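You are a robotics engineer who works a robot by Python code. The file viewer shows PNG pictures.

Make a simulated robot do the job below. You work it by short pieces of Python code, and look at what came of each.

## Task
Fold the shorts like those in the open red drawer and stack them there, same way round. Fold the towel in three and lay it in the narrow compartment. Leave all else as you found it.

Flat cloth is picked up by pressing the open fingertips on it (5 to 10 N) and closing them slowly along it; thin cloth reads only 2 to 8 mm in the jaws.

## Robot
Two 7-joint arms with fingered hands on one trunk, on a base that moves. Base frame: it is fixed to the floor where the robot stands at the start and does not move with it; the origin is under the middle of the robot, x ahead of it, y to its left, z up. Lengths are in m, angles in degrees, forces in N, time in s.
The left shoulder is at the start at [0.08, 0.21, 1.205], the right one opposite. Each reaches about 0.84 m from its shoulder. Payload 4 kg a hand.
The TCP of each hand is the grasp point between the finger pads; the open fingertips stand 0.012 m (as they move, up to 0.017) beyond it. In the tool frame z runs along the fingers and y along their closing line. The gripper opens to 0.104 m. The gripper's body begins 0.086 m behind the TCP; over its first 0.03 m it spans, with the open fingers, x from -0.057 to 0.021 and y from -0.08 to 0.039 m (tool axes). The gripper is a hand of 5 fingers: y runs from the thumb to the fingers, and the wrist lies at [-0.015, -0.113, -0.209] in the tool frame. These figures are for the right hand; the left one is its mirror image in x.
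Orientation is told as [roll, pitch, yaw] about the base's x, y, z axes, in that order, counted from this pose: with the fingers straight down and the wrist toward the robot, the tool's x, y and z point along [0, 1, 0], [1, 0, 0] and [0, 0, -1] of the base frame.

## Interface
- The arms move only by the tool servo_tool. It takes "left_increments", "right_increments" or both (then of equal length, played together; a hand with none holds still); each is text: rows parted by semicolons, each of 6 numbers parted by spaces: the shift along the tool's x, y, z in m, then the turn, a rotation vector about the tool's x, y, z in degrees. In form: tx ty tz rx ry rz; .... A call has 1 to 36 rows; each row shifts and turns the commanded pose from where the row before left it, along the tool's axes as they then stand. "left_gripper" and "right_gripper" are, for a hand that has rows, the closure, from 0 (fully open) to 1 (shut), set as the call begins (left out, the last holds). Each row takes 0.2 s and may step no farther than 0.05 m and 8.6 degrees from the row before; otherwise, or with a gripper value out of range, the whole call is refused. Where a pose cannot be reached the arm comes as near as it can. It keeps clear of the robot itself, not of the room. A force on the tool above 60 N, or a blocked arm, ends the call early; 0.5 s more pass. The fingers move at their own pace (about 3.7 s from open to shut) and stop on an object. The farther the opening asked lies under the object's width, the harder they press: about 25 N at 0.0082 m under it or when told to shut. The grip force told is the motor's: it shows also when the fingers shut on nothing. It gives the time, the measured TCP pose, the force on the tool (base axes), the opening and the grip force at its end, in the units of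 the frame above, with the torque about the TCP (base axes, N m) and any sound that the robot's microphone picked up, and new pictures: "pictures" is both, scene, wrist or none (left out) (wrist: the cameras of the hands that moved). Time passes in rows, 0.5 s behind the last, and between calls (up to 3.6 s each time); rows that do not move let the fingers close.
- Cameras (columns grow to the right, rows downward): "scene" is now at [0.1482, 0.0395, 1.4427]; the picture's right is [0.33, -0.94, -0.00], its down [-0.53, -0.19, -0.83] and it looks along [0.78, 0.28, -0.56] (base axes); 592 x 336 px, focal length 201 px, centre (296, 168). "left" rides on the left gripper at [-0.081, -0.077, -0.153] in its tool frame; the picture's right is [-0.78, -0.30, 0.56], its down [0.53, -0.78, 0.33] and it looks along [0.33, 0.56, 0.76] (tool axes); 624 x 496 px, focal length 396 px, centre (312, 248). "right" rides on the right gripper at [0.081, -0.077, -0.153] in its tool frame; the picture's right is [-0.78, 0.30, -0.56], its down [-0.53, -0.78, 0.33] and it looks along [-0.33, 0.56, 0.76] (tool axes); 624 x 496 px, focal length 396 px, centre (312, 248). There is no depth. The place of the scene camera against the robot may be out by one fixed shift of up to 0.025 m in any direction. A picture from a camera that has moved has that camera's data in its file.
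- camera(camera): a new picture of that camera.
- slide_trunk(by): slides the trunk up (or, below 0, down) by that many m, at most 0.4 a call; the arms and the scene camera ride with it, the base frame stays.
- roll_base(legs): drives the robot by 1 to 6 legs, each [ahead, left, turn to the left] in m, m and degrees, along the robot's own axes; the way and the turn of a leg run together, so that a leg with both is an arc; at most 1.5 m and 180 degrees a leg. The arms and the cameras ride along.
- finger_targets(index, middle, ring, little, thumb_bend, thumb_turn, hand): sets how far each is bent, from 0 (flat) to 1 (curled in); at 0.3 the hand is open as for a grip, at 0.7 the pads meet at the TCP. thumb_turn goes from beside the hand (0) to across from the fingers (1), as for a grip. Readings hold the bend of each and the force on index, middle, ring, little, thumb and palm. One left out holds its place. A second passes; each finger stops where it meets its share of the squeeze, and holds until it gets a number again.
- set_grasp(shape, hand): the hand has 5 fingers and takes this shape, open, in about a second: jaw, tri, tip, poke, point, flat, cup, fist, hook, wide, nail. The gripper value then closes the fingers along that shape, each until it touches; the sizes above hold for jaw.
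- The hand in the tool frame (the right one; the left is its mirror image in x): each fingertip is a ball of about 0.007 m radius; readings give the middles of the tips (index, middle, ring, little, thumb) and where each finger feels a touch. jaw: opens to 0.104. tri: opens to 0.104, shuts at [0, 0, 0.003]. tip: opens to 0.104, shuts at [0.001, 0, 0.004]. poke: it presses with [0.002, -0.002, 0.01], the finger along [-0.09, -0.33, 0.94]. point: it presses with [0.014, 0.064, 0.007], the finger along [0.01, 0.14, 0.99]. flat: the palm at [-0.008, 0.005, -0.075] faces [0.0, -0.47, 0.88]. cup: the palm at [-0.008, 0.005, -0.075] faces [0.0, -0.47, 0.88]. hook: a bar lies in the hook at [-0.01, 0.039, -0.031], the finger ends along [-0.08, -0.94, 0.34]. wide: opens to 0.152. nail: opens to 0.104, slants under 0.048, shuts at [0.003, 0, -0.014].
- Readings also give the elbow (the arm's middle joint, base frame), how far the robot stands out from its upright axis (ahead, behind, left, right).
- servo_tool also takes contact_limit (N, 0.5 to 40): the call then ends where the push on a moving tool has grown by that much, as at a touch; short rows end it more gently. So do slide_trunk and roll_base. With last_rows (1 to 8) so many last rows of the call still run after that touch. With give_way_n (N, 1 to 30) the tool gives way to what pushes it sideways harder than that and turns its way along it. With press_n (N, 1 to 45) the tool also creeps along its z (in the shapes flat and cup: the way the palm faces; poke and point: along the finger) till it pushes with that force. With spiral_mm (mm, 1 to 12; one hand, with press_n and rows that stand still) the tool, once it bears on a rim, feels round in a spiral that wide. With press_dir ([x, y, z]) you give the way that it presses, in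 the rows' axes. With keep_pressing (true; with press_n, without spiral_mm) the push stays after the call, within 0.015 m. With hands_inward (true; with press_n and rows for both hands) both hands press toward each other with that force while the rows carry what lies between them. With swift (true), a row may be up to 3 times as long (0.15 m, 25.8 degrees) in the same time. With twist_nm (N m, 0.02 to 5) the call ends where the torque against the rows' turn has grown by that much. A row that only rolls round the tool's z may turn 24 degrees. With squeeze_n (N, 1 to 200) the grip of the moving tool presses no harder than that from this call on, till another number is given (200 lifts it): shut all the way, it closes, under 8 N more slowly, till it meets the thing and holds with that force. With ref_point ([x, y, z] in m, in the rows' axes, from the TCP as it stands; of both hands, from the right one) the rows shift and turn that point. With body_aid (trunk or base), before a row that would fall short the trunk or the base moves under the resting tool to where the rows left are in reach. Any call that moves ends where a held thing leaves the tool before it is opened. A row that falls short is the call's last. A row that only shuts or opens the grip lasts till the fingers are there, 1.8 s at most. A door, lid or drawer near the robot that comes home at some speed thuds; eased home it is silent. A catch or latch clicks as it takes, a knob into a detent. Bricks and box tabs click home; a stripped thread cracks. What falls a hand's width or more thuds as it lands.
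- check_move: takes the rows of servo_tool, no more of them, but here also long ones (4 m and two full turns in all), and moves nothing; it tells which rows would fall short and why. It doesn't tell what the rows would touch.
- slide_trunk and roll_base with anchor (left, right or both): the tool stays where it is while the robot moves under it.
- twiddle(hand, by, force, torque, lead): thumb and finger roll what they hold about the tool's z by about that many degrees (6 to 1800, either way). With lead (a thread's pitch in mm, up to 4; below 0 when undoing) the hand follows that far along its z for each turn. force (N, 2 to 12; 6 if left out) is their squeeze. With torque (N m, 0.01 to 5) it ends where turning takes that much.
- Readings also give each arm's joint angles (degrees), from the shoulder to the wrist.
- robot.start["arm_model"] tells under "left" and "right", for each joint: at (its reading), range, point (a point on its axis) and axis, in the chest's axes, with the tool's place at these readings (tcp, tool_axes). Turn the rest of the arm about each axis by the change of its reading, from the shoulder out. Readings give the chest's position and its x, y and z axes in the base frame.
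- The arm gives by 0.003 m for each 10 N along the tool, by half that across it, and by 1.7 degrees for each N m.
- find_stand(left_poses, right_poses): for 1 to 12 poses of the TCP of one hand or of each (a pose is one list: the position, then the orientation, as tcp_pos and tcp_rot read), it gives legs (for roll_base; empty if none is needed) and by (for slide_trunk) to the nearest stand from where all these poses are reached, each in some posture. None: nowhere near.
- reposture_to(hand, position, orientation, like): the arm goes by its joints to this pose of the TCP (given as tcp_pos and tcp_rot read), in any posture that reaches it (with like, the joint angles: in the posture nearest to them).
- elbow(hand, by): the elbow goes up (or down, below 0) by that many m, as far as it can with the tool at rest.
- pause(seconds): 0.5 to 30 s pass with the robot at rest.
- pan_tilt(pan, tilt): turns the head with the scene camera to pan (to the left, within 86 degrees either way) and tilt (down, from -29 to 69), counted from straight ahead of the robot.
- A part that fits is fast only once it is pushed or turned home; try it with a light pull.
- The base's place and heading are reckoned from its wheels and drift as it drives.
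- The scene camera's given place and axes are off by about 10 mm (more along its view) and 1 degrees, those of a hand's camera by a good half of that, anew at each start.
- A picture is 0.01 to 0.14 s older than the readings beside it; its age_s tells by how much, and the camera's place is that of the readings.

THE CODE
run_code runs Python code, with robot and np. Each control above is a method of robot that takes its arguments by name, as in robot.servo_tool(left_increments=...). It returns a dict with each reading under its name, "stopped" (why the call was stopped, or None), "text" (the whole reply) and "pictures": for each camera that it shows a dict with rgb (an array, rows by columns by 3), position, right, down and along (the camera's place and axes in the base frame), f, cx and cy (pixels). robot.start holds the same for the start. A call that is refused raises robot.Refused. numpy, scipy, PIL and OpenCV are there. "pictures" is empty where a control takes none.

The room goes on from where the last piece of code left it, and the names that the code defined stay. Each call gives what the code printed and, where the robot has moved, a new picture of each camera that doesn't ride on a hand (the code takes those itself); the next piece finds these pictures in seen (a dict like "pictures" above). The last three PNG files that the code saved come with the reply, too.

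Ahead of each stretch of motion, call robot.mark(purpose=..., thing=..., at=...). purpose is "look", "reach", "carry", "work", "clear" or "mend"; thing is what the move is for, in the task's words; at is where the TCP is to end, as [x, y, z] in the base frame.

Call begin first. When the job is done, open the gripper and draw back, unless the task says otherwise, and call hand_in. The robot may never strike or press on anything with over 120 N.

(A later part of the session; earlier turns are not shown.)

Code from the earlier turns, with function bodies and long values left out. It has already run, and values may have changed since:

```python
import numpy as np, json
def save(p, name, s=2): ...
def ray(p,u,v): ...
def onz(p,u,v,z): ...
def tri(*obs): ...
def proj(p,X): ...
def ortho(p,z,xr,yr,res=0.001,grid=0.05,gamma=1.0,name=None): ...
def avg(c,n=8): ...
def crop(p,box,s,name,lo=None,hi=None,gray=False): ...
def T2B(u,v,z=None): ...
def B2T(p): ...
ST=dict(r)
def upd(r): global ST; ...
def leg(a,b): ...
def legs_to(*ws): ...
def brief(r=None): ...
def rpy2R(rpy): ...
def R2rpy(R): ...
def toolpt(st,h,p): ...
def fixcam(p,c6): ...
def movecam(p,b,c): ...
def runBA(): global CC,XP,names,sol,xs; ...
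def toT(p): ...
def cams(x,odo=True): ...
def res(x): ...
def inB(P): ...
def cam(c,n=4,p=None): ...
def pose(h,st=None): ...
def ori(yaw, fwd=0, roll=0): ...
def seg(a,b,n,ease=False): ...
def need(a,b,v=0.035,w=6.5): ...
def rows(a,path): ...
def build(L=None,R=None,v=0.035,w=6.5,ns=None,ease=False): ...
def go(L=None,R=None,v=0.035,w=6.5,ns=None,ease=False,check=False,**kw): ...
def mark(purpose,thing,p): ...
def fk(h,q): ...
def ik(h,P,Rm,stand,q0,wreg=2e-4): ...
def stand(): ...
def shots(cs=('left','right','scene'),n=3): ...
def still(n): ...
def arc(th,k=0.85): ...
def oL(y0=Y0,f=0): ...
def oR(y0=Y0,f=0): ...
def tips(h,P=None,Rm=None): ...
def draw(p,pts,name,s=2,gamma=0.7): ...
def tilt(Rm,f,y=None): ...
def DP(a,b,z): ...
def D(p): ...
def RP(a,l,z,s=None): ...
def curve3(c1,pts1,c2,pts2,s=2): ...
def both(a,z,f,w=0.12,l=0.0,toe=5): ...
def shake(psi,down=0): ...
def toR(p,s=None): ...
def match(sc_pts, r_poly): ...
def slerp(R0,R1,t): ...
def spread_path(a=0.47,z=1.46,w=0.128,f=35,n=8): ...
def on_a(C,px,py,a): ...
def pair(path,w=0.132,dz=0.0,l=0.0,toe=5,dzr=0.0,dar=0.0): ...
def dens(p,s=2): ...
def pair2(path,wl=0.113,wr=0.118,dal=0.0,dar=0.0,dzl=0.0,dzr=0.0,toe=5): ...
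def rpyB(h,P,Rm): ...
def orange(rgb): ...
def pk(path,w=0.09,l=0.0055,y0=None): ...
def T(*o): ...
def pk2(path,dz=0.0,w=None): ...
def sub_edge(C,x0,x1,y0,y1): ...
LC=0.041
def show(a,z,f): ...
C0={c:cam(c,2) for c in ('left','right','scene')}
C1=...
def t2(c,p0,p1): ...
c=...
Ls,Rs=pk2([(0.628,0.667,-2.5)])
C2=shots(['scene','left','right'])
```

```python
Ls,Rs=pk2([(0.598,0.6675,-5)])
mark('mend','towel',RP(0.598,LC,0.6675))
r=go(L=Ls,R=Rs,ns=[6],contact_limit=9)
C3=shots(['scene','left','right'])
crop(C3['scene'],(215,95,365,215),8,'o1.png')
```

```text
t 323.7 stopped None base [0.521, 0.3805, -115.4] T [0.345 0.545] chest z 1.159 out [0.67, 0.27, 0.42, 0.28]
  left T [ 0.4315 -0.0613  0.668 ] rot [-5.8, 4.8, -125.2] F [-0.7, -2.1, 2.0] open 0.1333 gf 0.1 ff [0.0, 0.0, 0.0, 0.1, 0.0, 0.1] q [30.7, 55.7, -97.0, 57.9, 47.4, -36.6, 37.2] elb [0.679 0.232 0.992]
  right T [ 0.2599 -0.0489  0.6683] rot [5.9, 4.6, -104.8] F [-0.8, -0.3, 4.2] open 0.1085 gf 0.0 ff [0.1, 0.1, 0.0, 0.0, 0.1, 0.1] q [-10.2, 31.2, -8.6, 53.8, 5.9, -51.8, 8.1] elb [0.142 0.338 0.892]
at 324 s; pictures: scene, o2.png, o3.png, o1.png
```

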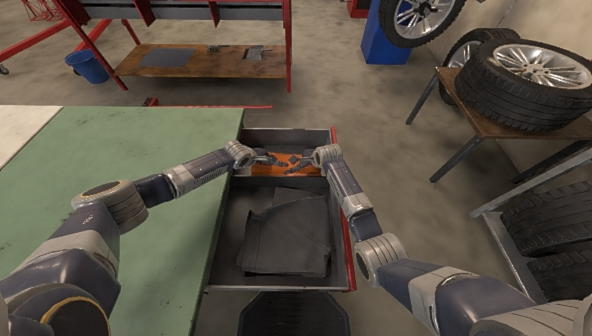

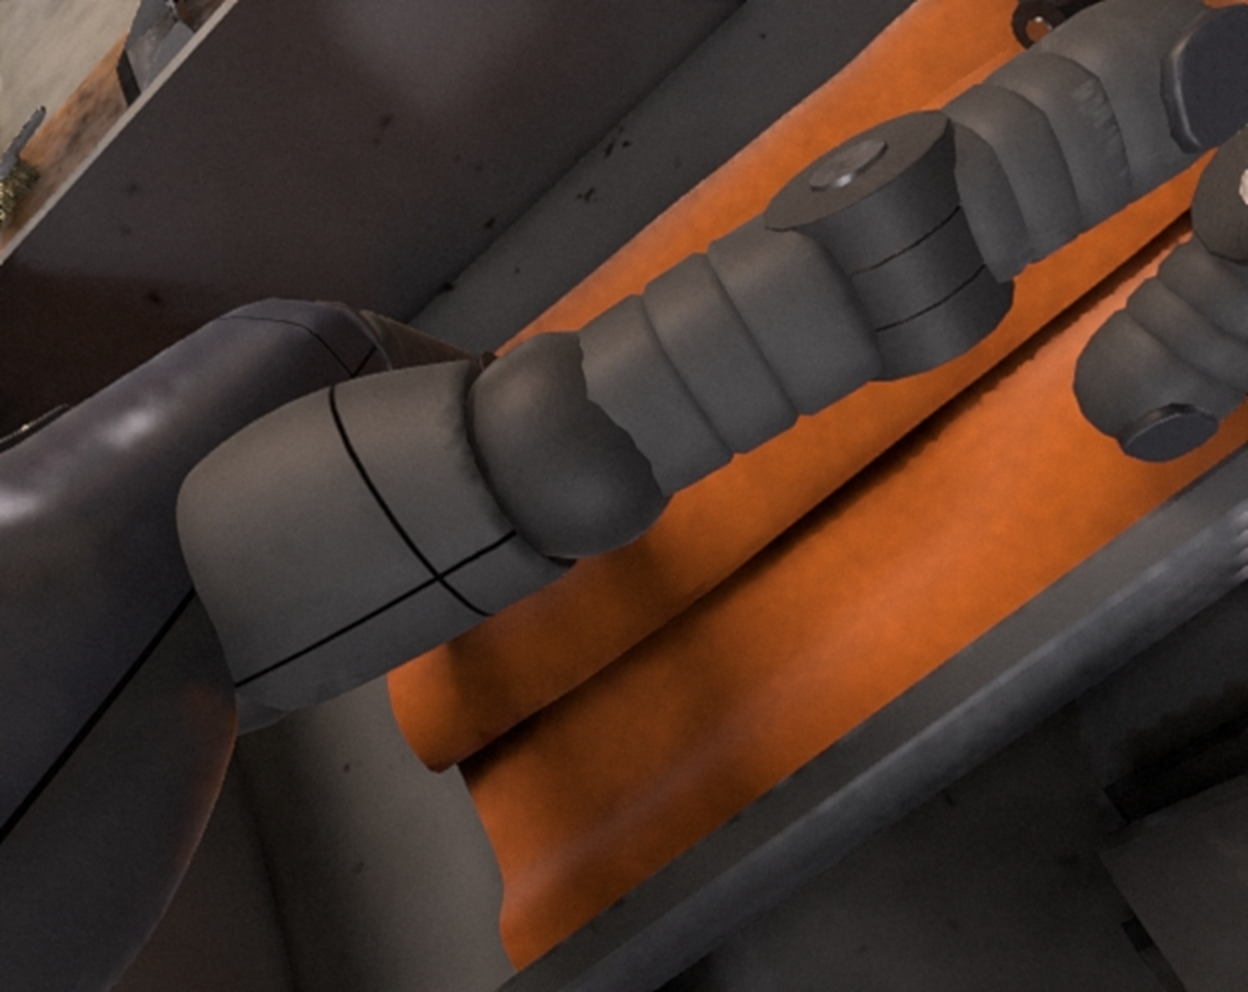

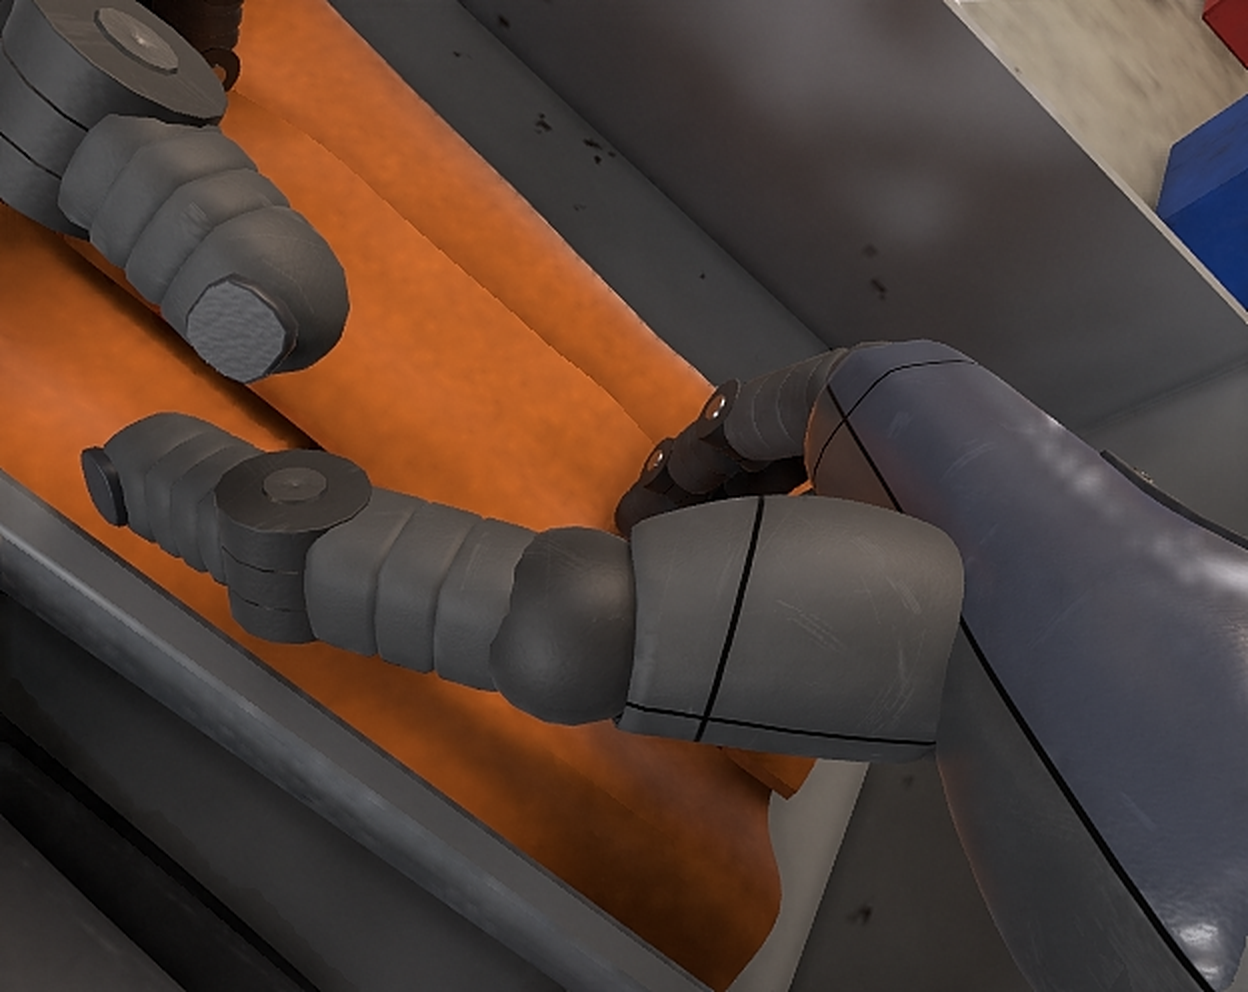

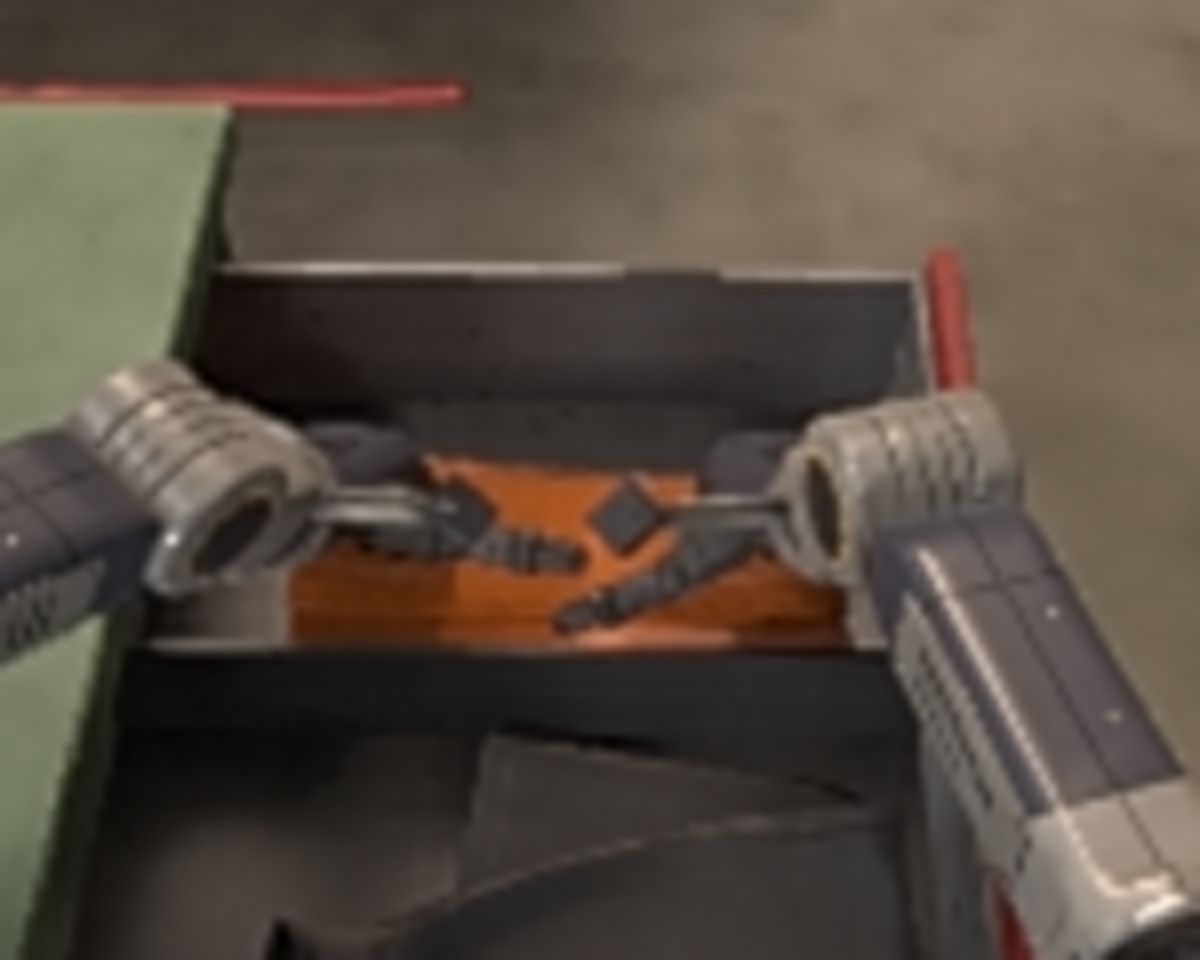

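```python
Ls,Rs=pk2([(0.626,0.667,-2.5),(0.627,0.684,-2.5)])
mark('mend','towel',RP(0.627,LC,0.684))
r=go(L=Ls,R=Rs,ns=[6,3],contact_limit=9)
C4=shots(['scene','left','right'])
crop(C4['scene'],(215,95,365,215),8,'o1.png')
```

```text
t 325.9 stopped None base [0.5209, 0.3804, -115.4] T [0.345 0.545] chest z 1.1579 out [0.7, 0.27, 0.42, 0.28]
  left T [ 0.4283 -0.0884  0.6819] rot [-6.0, 3.1, -125.2] F [-0.8, -0.8, -1.0] open 0.1329 gf 0.1 ff [0.0, 0.0, 0.0, 0.0, 0.0, 0.0] q [27.7, 58.1, -95.5, 54.0, 51.4, -35.1, 34.5] elb [0.67  0.22  1.001]
  right T [ 0.2581 -0.0767  0.6818] rot [5.9, 2.9, -105.2] F [0.7, 0.8, 1.2] open 0.1085 gf 0.1 ff [0.0, 0.0, 0.0, 0.0, 0.0, 0.1] q [-10.1, 35.6, -8.2, 49.6, 6.5, -50.2, 7.5] elb [0.145 0.317 0.902]
at 326 s; pictures: scene, o2.png, o3.png, o1.png
```

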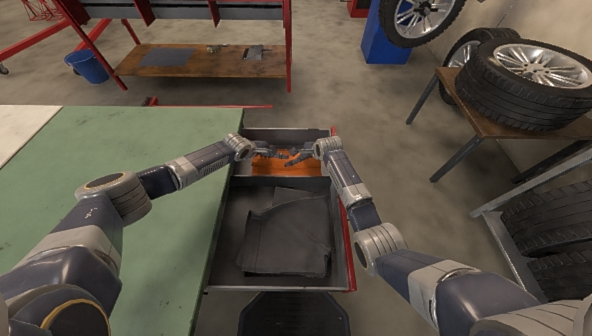

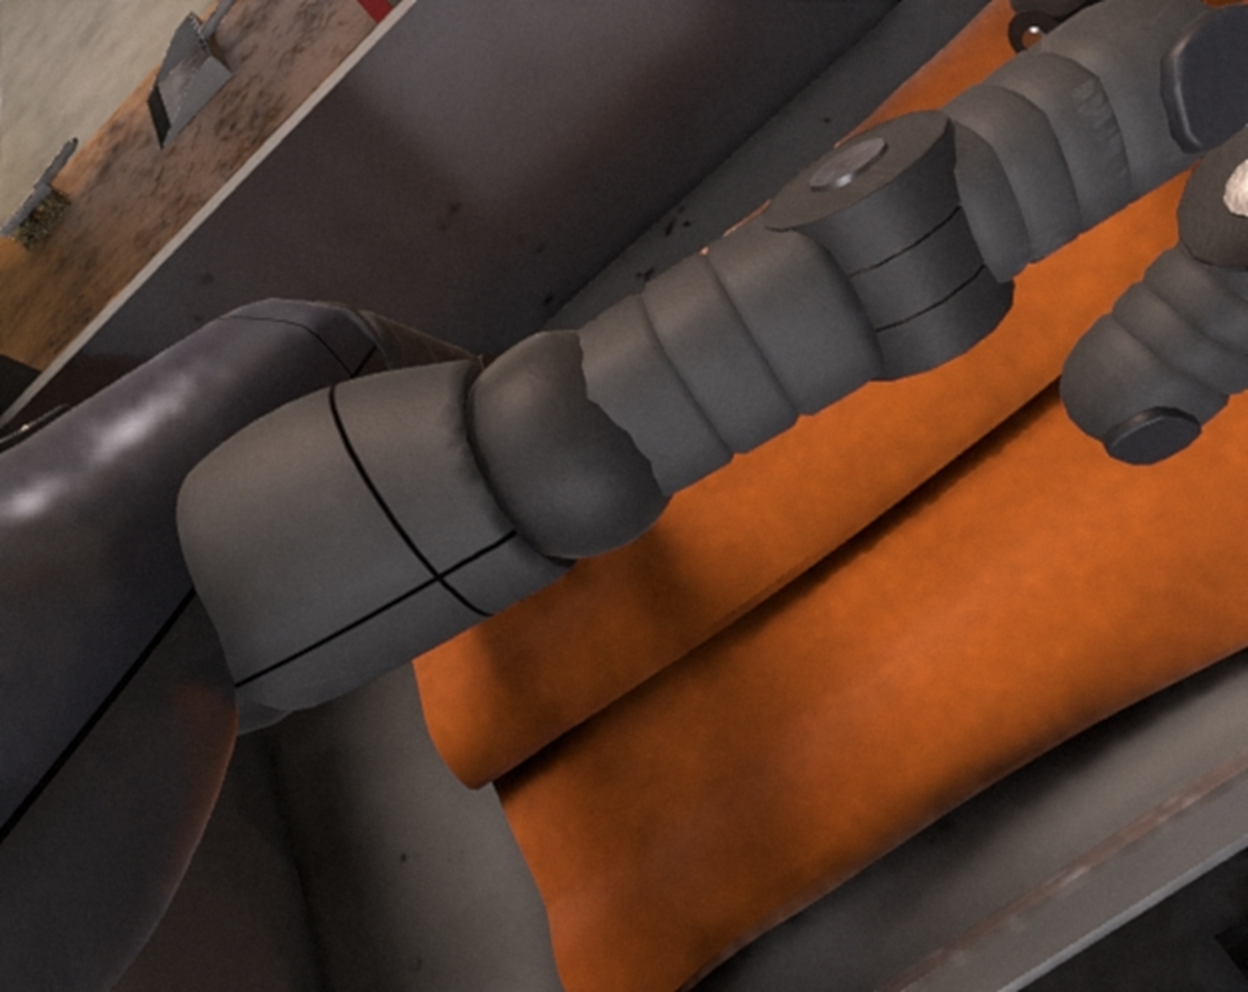

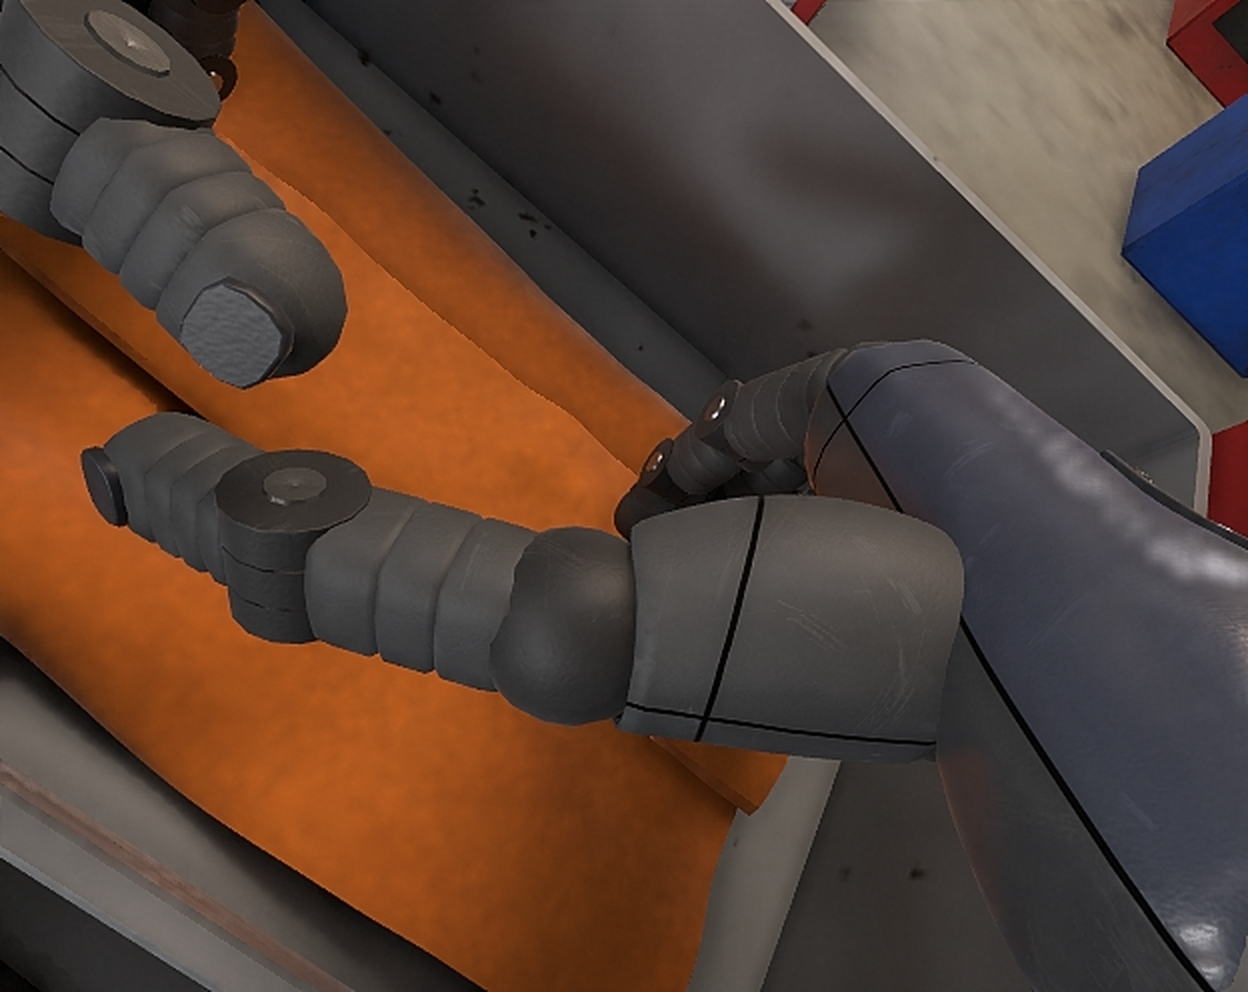

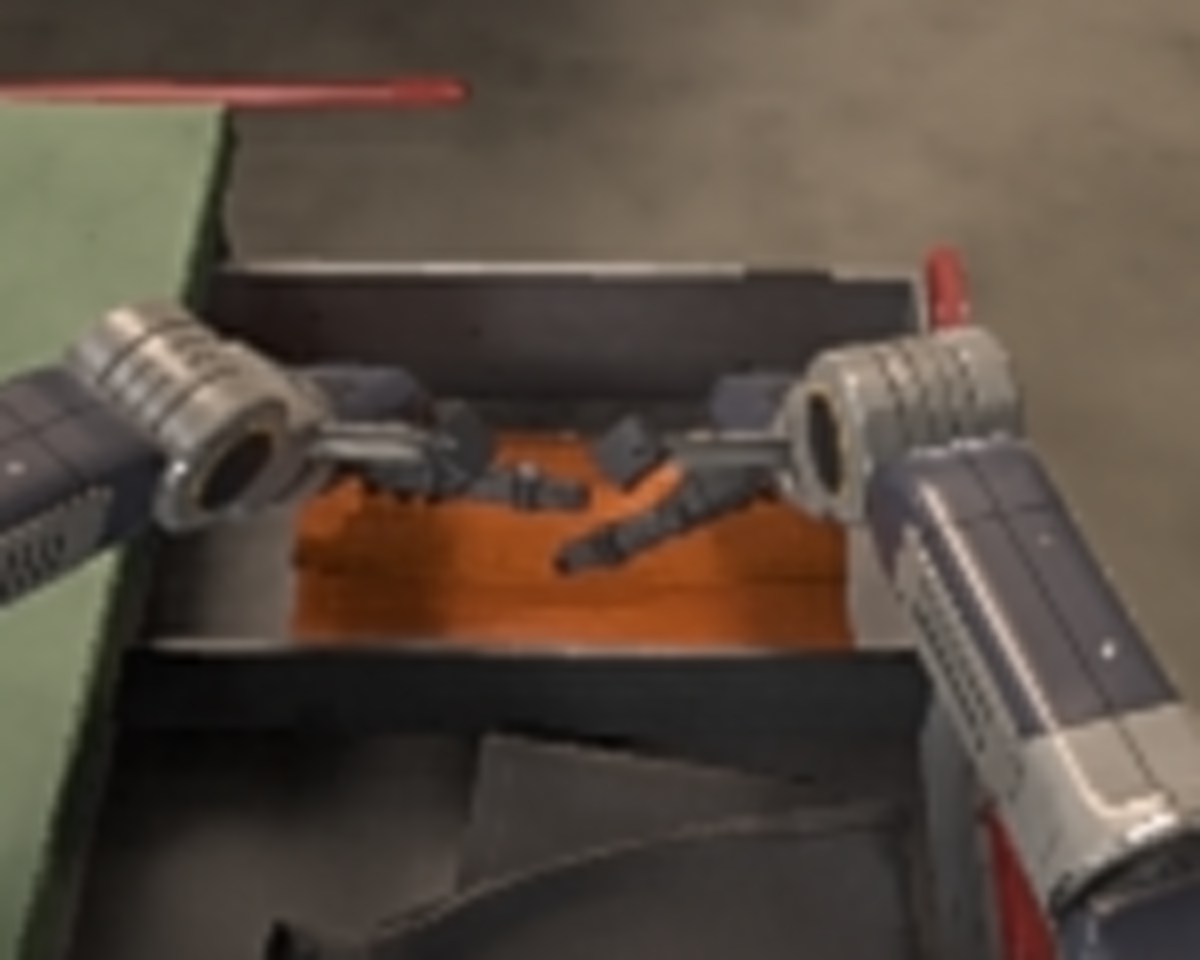

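```python
for z in (0.655,0.662,0.670):
    print(z,'edge',[toR(onz(C4['right'],u/2,v/2,z))[:2].round(3).tolist() for u,v in [(220,137),(320,208),(440,318),(566,410),(638,475)]])
    print('   far',[toR(onz(C4['right'],u/2,v/2,z))[:2].round(3).tolist() for u,v in [(257,3),(400,150),(560,305),(690,425)]])
    print('   loop',[toR(onz(C4['right'],u/2,v/2,z))[:2].round(3).tolist() for u,v in [(3,250),(190,410),(660,745),(752,812)]])
print('tips R',[toR(t).round(3).tolist() for t in tips('right')]); print('tips L',[toR(t).round(3).tolist() for t in tips('left')])
# projection of own index tip
def proj(p,P):
    d=np.array(P)-p['position']; return p['cx']+p['f']*d@p['right']/(d@p['along']), p['cy']+p['f']*d@p['down']/(d@p['along'])
print(np.array(proj(C4['right'],tips('right')[0]))*2, np.array(proj(C4['right'],tips('left')[0]))*2)
for q in [(0.662,0.686,-2.5),(0.662,0.670,-2.5)]: show(*q)
Ls,Rs=pk2([(0.662,0.686,-2.5),(0.662,0.670,-2.5)]); go(L=Ls,R=Rs,ns=[3,3],check=True);
```

```text
0.655 edge [[0.683, 0.12], [0.686, 0.09], [0.684, 0.046], [0.688, 0.002], [0.687, -0.027]]
   far [[0.729, 0.148], [0.722, 0.09], [0.718, 0.024], [0.715, -0.032]]
   loop [[0.621, 0.123], [0.618, 0.07], [0.624, -0.073], [0.625, -0.106]]
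0.662 edge [[0.678, 0.116], [0.681, 0.087], [0.679, 0.045], [0.683, 0.002], [0.682, -0.026]]
   far [[0.722, 0.142], [0.716, 0.087], [0.711, 0.023], [0.709, -0.031]]
   loop [[0.618, 0.119], [0.615, 0.068], [0.621, -0.07], [0.622, -0.101]]
0.67 edge [[0.672, 0.111], [0.676, 0.084], [0.673, 0.043], [0.677, 0.003], [0.676, -0.024]]
   far [[0.715, 0.137], [0.709, 0.084], [0.704, 0.023], [0.702, -0.029]]
   loop [[0.615, 0.114], [0.612, 0.066], [0.618, -0.066], [0.619, -0.097]]
tips R [[0.662, -0.033, 0.677], [0.663, -0.048, 0.675], [0.667, -0.066, 0.677], [0.674, -0.081, 0.688], [0.579, 0.037, 0.738]]
tips L [[0.661, 0.113, 0.677], [0.664, 0.131, 0.676], [0.667, 0.148, 0.677], [0.673, 0.162, 0.688], [0.587, 0.032, 0.774]]
[650.93444047 522.64887748] [180.4743835  132.89157582]
0.662 0.686 -2.5 left [[0.697, 0.113, 0.681], [0.7, 0.131, 0.681], [0.703, 0.148, 0.681], [0.709, 0.163, 0.692], [0.622, 0.033, 0.777]] wrist [0.566 0.18  0.897]
0.662 0.686 -2.5 right [[0.698, -0.032, 0.682], [0.699, -0.048, 0.68], [0.703, -0.066, 0.682], [0.71, -0.081, 0.692], [0.615, 0.037, 0.742]] wrist [ 0.566 -0.099  0.897]
0.662 0.67 -2.5 left [[0.697, 0.113, 0.665], [0.7, 0.131, 0.665], [0.703, 0.148, 0.665], [0.709, 0.163, 0.676], [0.622, 0.033, 0.761]] wrist [0.566 0.18  0.881]
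0.662 0.67 -2.5 right [[0.698, -0.032, 0.666], [0.699, -0.048, 0.664], [0.703, -0.066, 0.666], [0.71, -0.081, 0.676], [0.615, 0.037, 0.726]] wrist [ 0.566 -0.099  0.881]
every row is in reach
left fingertips at the last pose, as now bent (base frame): [[0.325, -0.298, 0.665], [0.339, -0.308, 0.664], [0.353, -0.318, 0.666], [0.364, -0.33, 0.676], [0.285, -0.195, 0.762]]
right fingertips at the last pose, as now bent (base frame): [[0.193, -0.235, 0.665], [0.177, -0.231, 0.663], [0.16, -0.226, 0.665], [0.144, -0.225, 0.675], [0.291, -0.19, 0.726]]
at 326 s; pictures: scene
```

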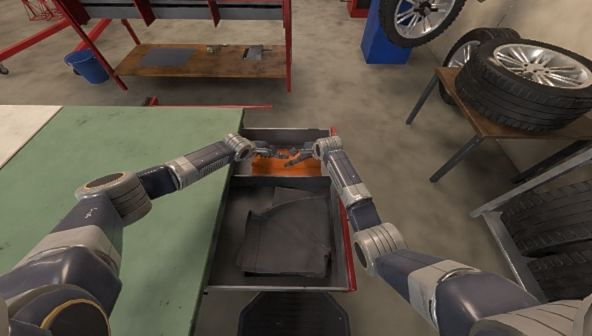

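```python
Ls,Rs=pk2([(0.645,0.687,-2.5),(0.663,0.684,-2.5),(0.663,0.6705,-2.5)])
mark('mend','towel',RP(0.663,LC,0.6705))
r=go(L=Ls,R=Rs,ns=[2,2,3],contact_limit=7)
C5=shots(['scene','left','right'])
crop(C5['right'],(250,170,410,300),7,'o1.png')
print('tips R',[toR(t).round(4).tolist() for t in tips('right')]); print('tips L',[toR(t).round(4).tolist() for t in tips('left')])
```

```text
t 328.5 stopped None base [0.521, 0.3805, -115.4] T [0.345 0.545] chest z 1.158 out [0.73, 0.27, 0.38, 0.28]
  left T [ 0.4264 -0.1256  0.6704] rot [-5.9, 2.3, -125.2] F [-0.1, -0.3, -2.3] open 0.1329 gf 0.0 ff [0.0, 0.0, 0.0, 0.1, 0.0, 0.0] q [19.0, 58.3, -90.3, 39.0, 61.2, -30.8, 22.4] elb [0.635 0.205 1.   ]
  right T [ 0.2558 -0.1144  0.6708] rot [6.3, 2.6, -105.2] F [1.4, 0.0, 1.6] open 0.1085 gf 0.1 ff [0.0, 0.1, 0.0, 0.1, 0.0, 0.0] q [-10.5, 44.7, -7.5, 32.8, 9.2, -42.3, 4.5] elb [0.15  0.279 0.931]
tips R [[0.7, -0.032, 0.666], [0.701, -0.048, 0.664], [0.705, -0.066, 0.666], [0.712, -0.081, 0.677], [0.617, 0.036, 0.728]]
tips L [[0.699, 0.113, 0.666], [0.702, 0.131, 0.665], [0.704, 0.148, 0.666], [0.71, 0.163, 0.677], [0.623, 0.033, 0.762]]
at 328 s; pictures: scene, o2.png, o3.png, o1.png
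```

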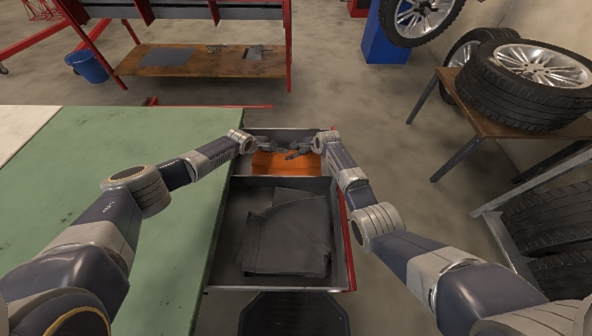

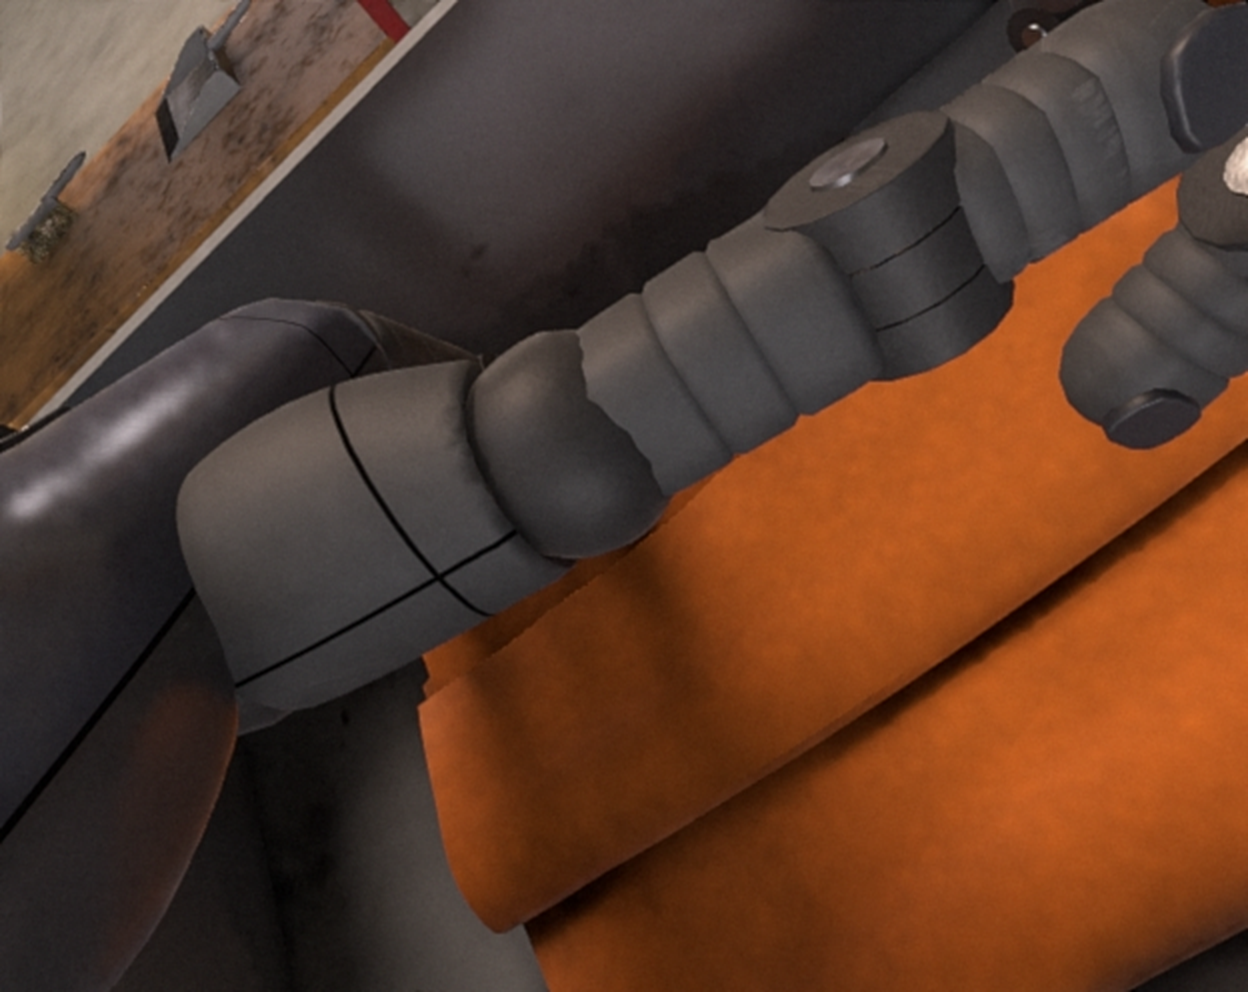

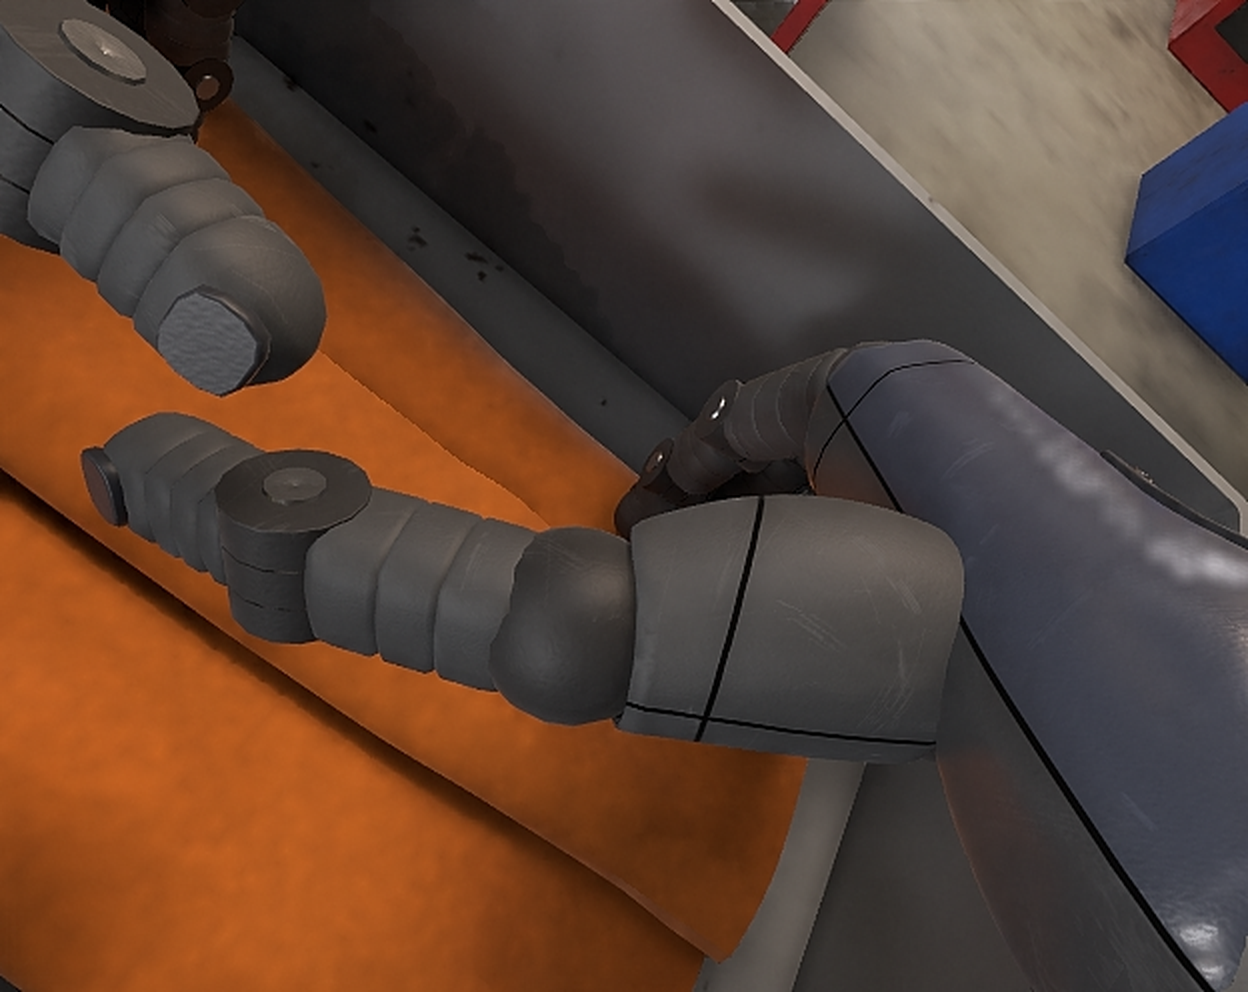

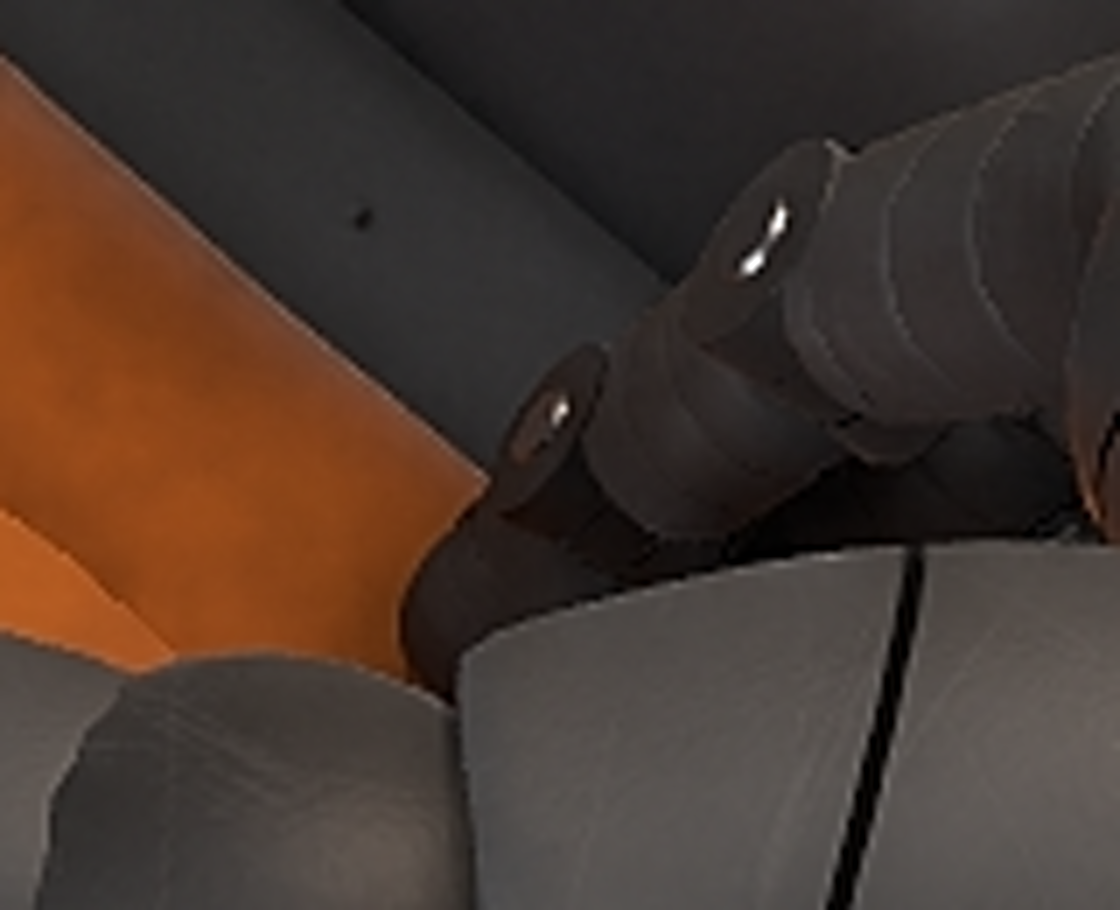

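```python
crop(C4['right'],(180,130,340,270),6,'o1.png',30,200)
crop(C5['right'],(150,160,310,300),6,'o2.png',30,200)
for nm,c,p0,p1 in [('floor spot','right',(641,348),(604,402)),('kink','right',(566,410),(513,492)),('kink2','right',(520,380),(463,462)),('loop end R','right',(752,812),(724,961)),('loop end L','left',(476,788),(503,932))]:
    P,e=T((C4[c],p0[0]/2,p0[1]/2),(C5[c],p1[0]/2,p1[1]/2)); print(nm,P.round(4),e)
for z in (0.65,0.655,0.66): print(z,toR(onz(C5['left'],420/2,707/2,z)).round(3))
```

```text
floor spot [ 0.746 -0.006  0.634] [0.0002, 0.0002]
kink [0.684 0.002 0.661] [0.0008, 0.0008]
kink2 [0.682 0.016 0.66 ] [0.0013, 0.0013]
loop end R [ 0.624 -0.105  0.657] [0.0002, 0.0002]
loop end L [0.626 0.187 0.657] [0.0002, 0.0002]
0.65 [0.692 0.192 0.65 ]
0.655 [0.689 0.189 0.655]
0.66 [0.686 0.185 0.66 ]
at 328 s; pictures: o1.png, o2.png
```

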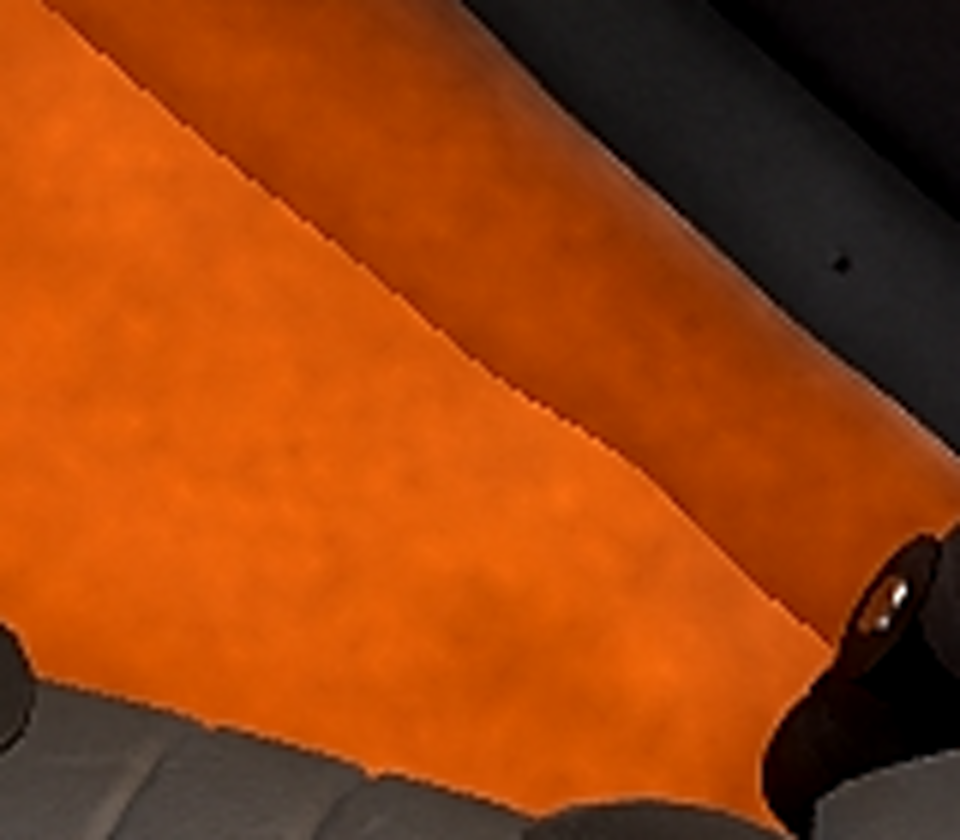

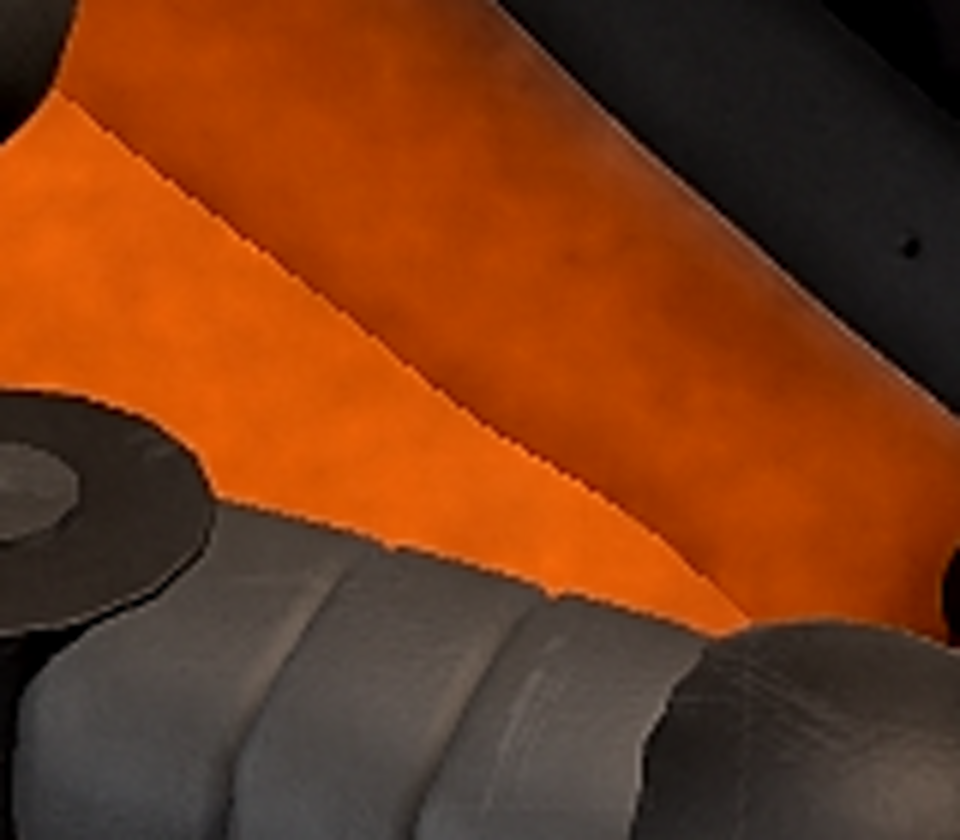

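```python
Ls,Rs=pk2([(0.661,0.666,-2.5),(0.636,0.6662,-2.5)])
mark('mend','towel',RP(0.636,LC,0.666))
r=go(L=Ls,R=Rs,ns=[3,6],contact_limit=8)
C6=shots(['scene','left','right'])
crop(C6['scene'],(215,95,365,215),8,'o1.png')
print('tips R',[toR(t).round(4).tolist() for t in tips('right')]); print('tips L',[toR(t).round(4).tolist() for t in tips('left')])
for z in (0.657,):
    print(z,toR(onz(C5['left'],503/2,932/2,z)).round(3))
```

```text
t 330.8 stopped None base [0.521, 0.3805, -115.4] T [0.345 0.545] chest z 1.1581 out [0.7, 0.27, 0.4, 0.28]
  left T [ 0.428  -0.098   0.6666] rot [-6.0, 2.8, -125.2] F [0.2, -0.4, -2.2] open 0.1329 gf 0.1 ff [0.0, 0.0, 0.0, 0.0, 0.0, 0.0] q [24.5, 57.3, -94.7, 47.9, 54.3, -32.0, 31.1] elb [0.657 0.216 0.997]
  right T [ 0.2571 -0.0856  0.666 ] rot [6.3, 2.6, -105.2] F [0.1, -0.9, 2.5] open 0.1085 gf 0.1 ff [0.1, 0.1, 0.0, 0.0, 0.1, 0.0] q [-10.2, 37.5, -7.8, 43.4, 7.5, -45.7, 6.2] elb [0.146 0.309 0.908]
tips R [[0.671, -0.033, 0.662], [0.673, -0.049, 0.659], [0.678, -0.065, 0.661], [0.683, -0.081, 0.672], [0.588, 0.036, 0.723]]
tips L [[0.671, 0.113, 0.662], [0.675, 0.131, 0.66], [0.678, 0.147, 0.661], [0.683, 0.163, 0.673], [0.596, 0.033, 0.758]]
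0.657 [0.626 0.188 0.657]
at 331 s; pictures: scene, o2.png, o3.png, o1.png
```

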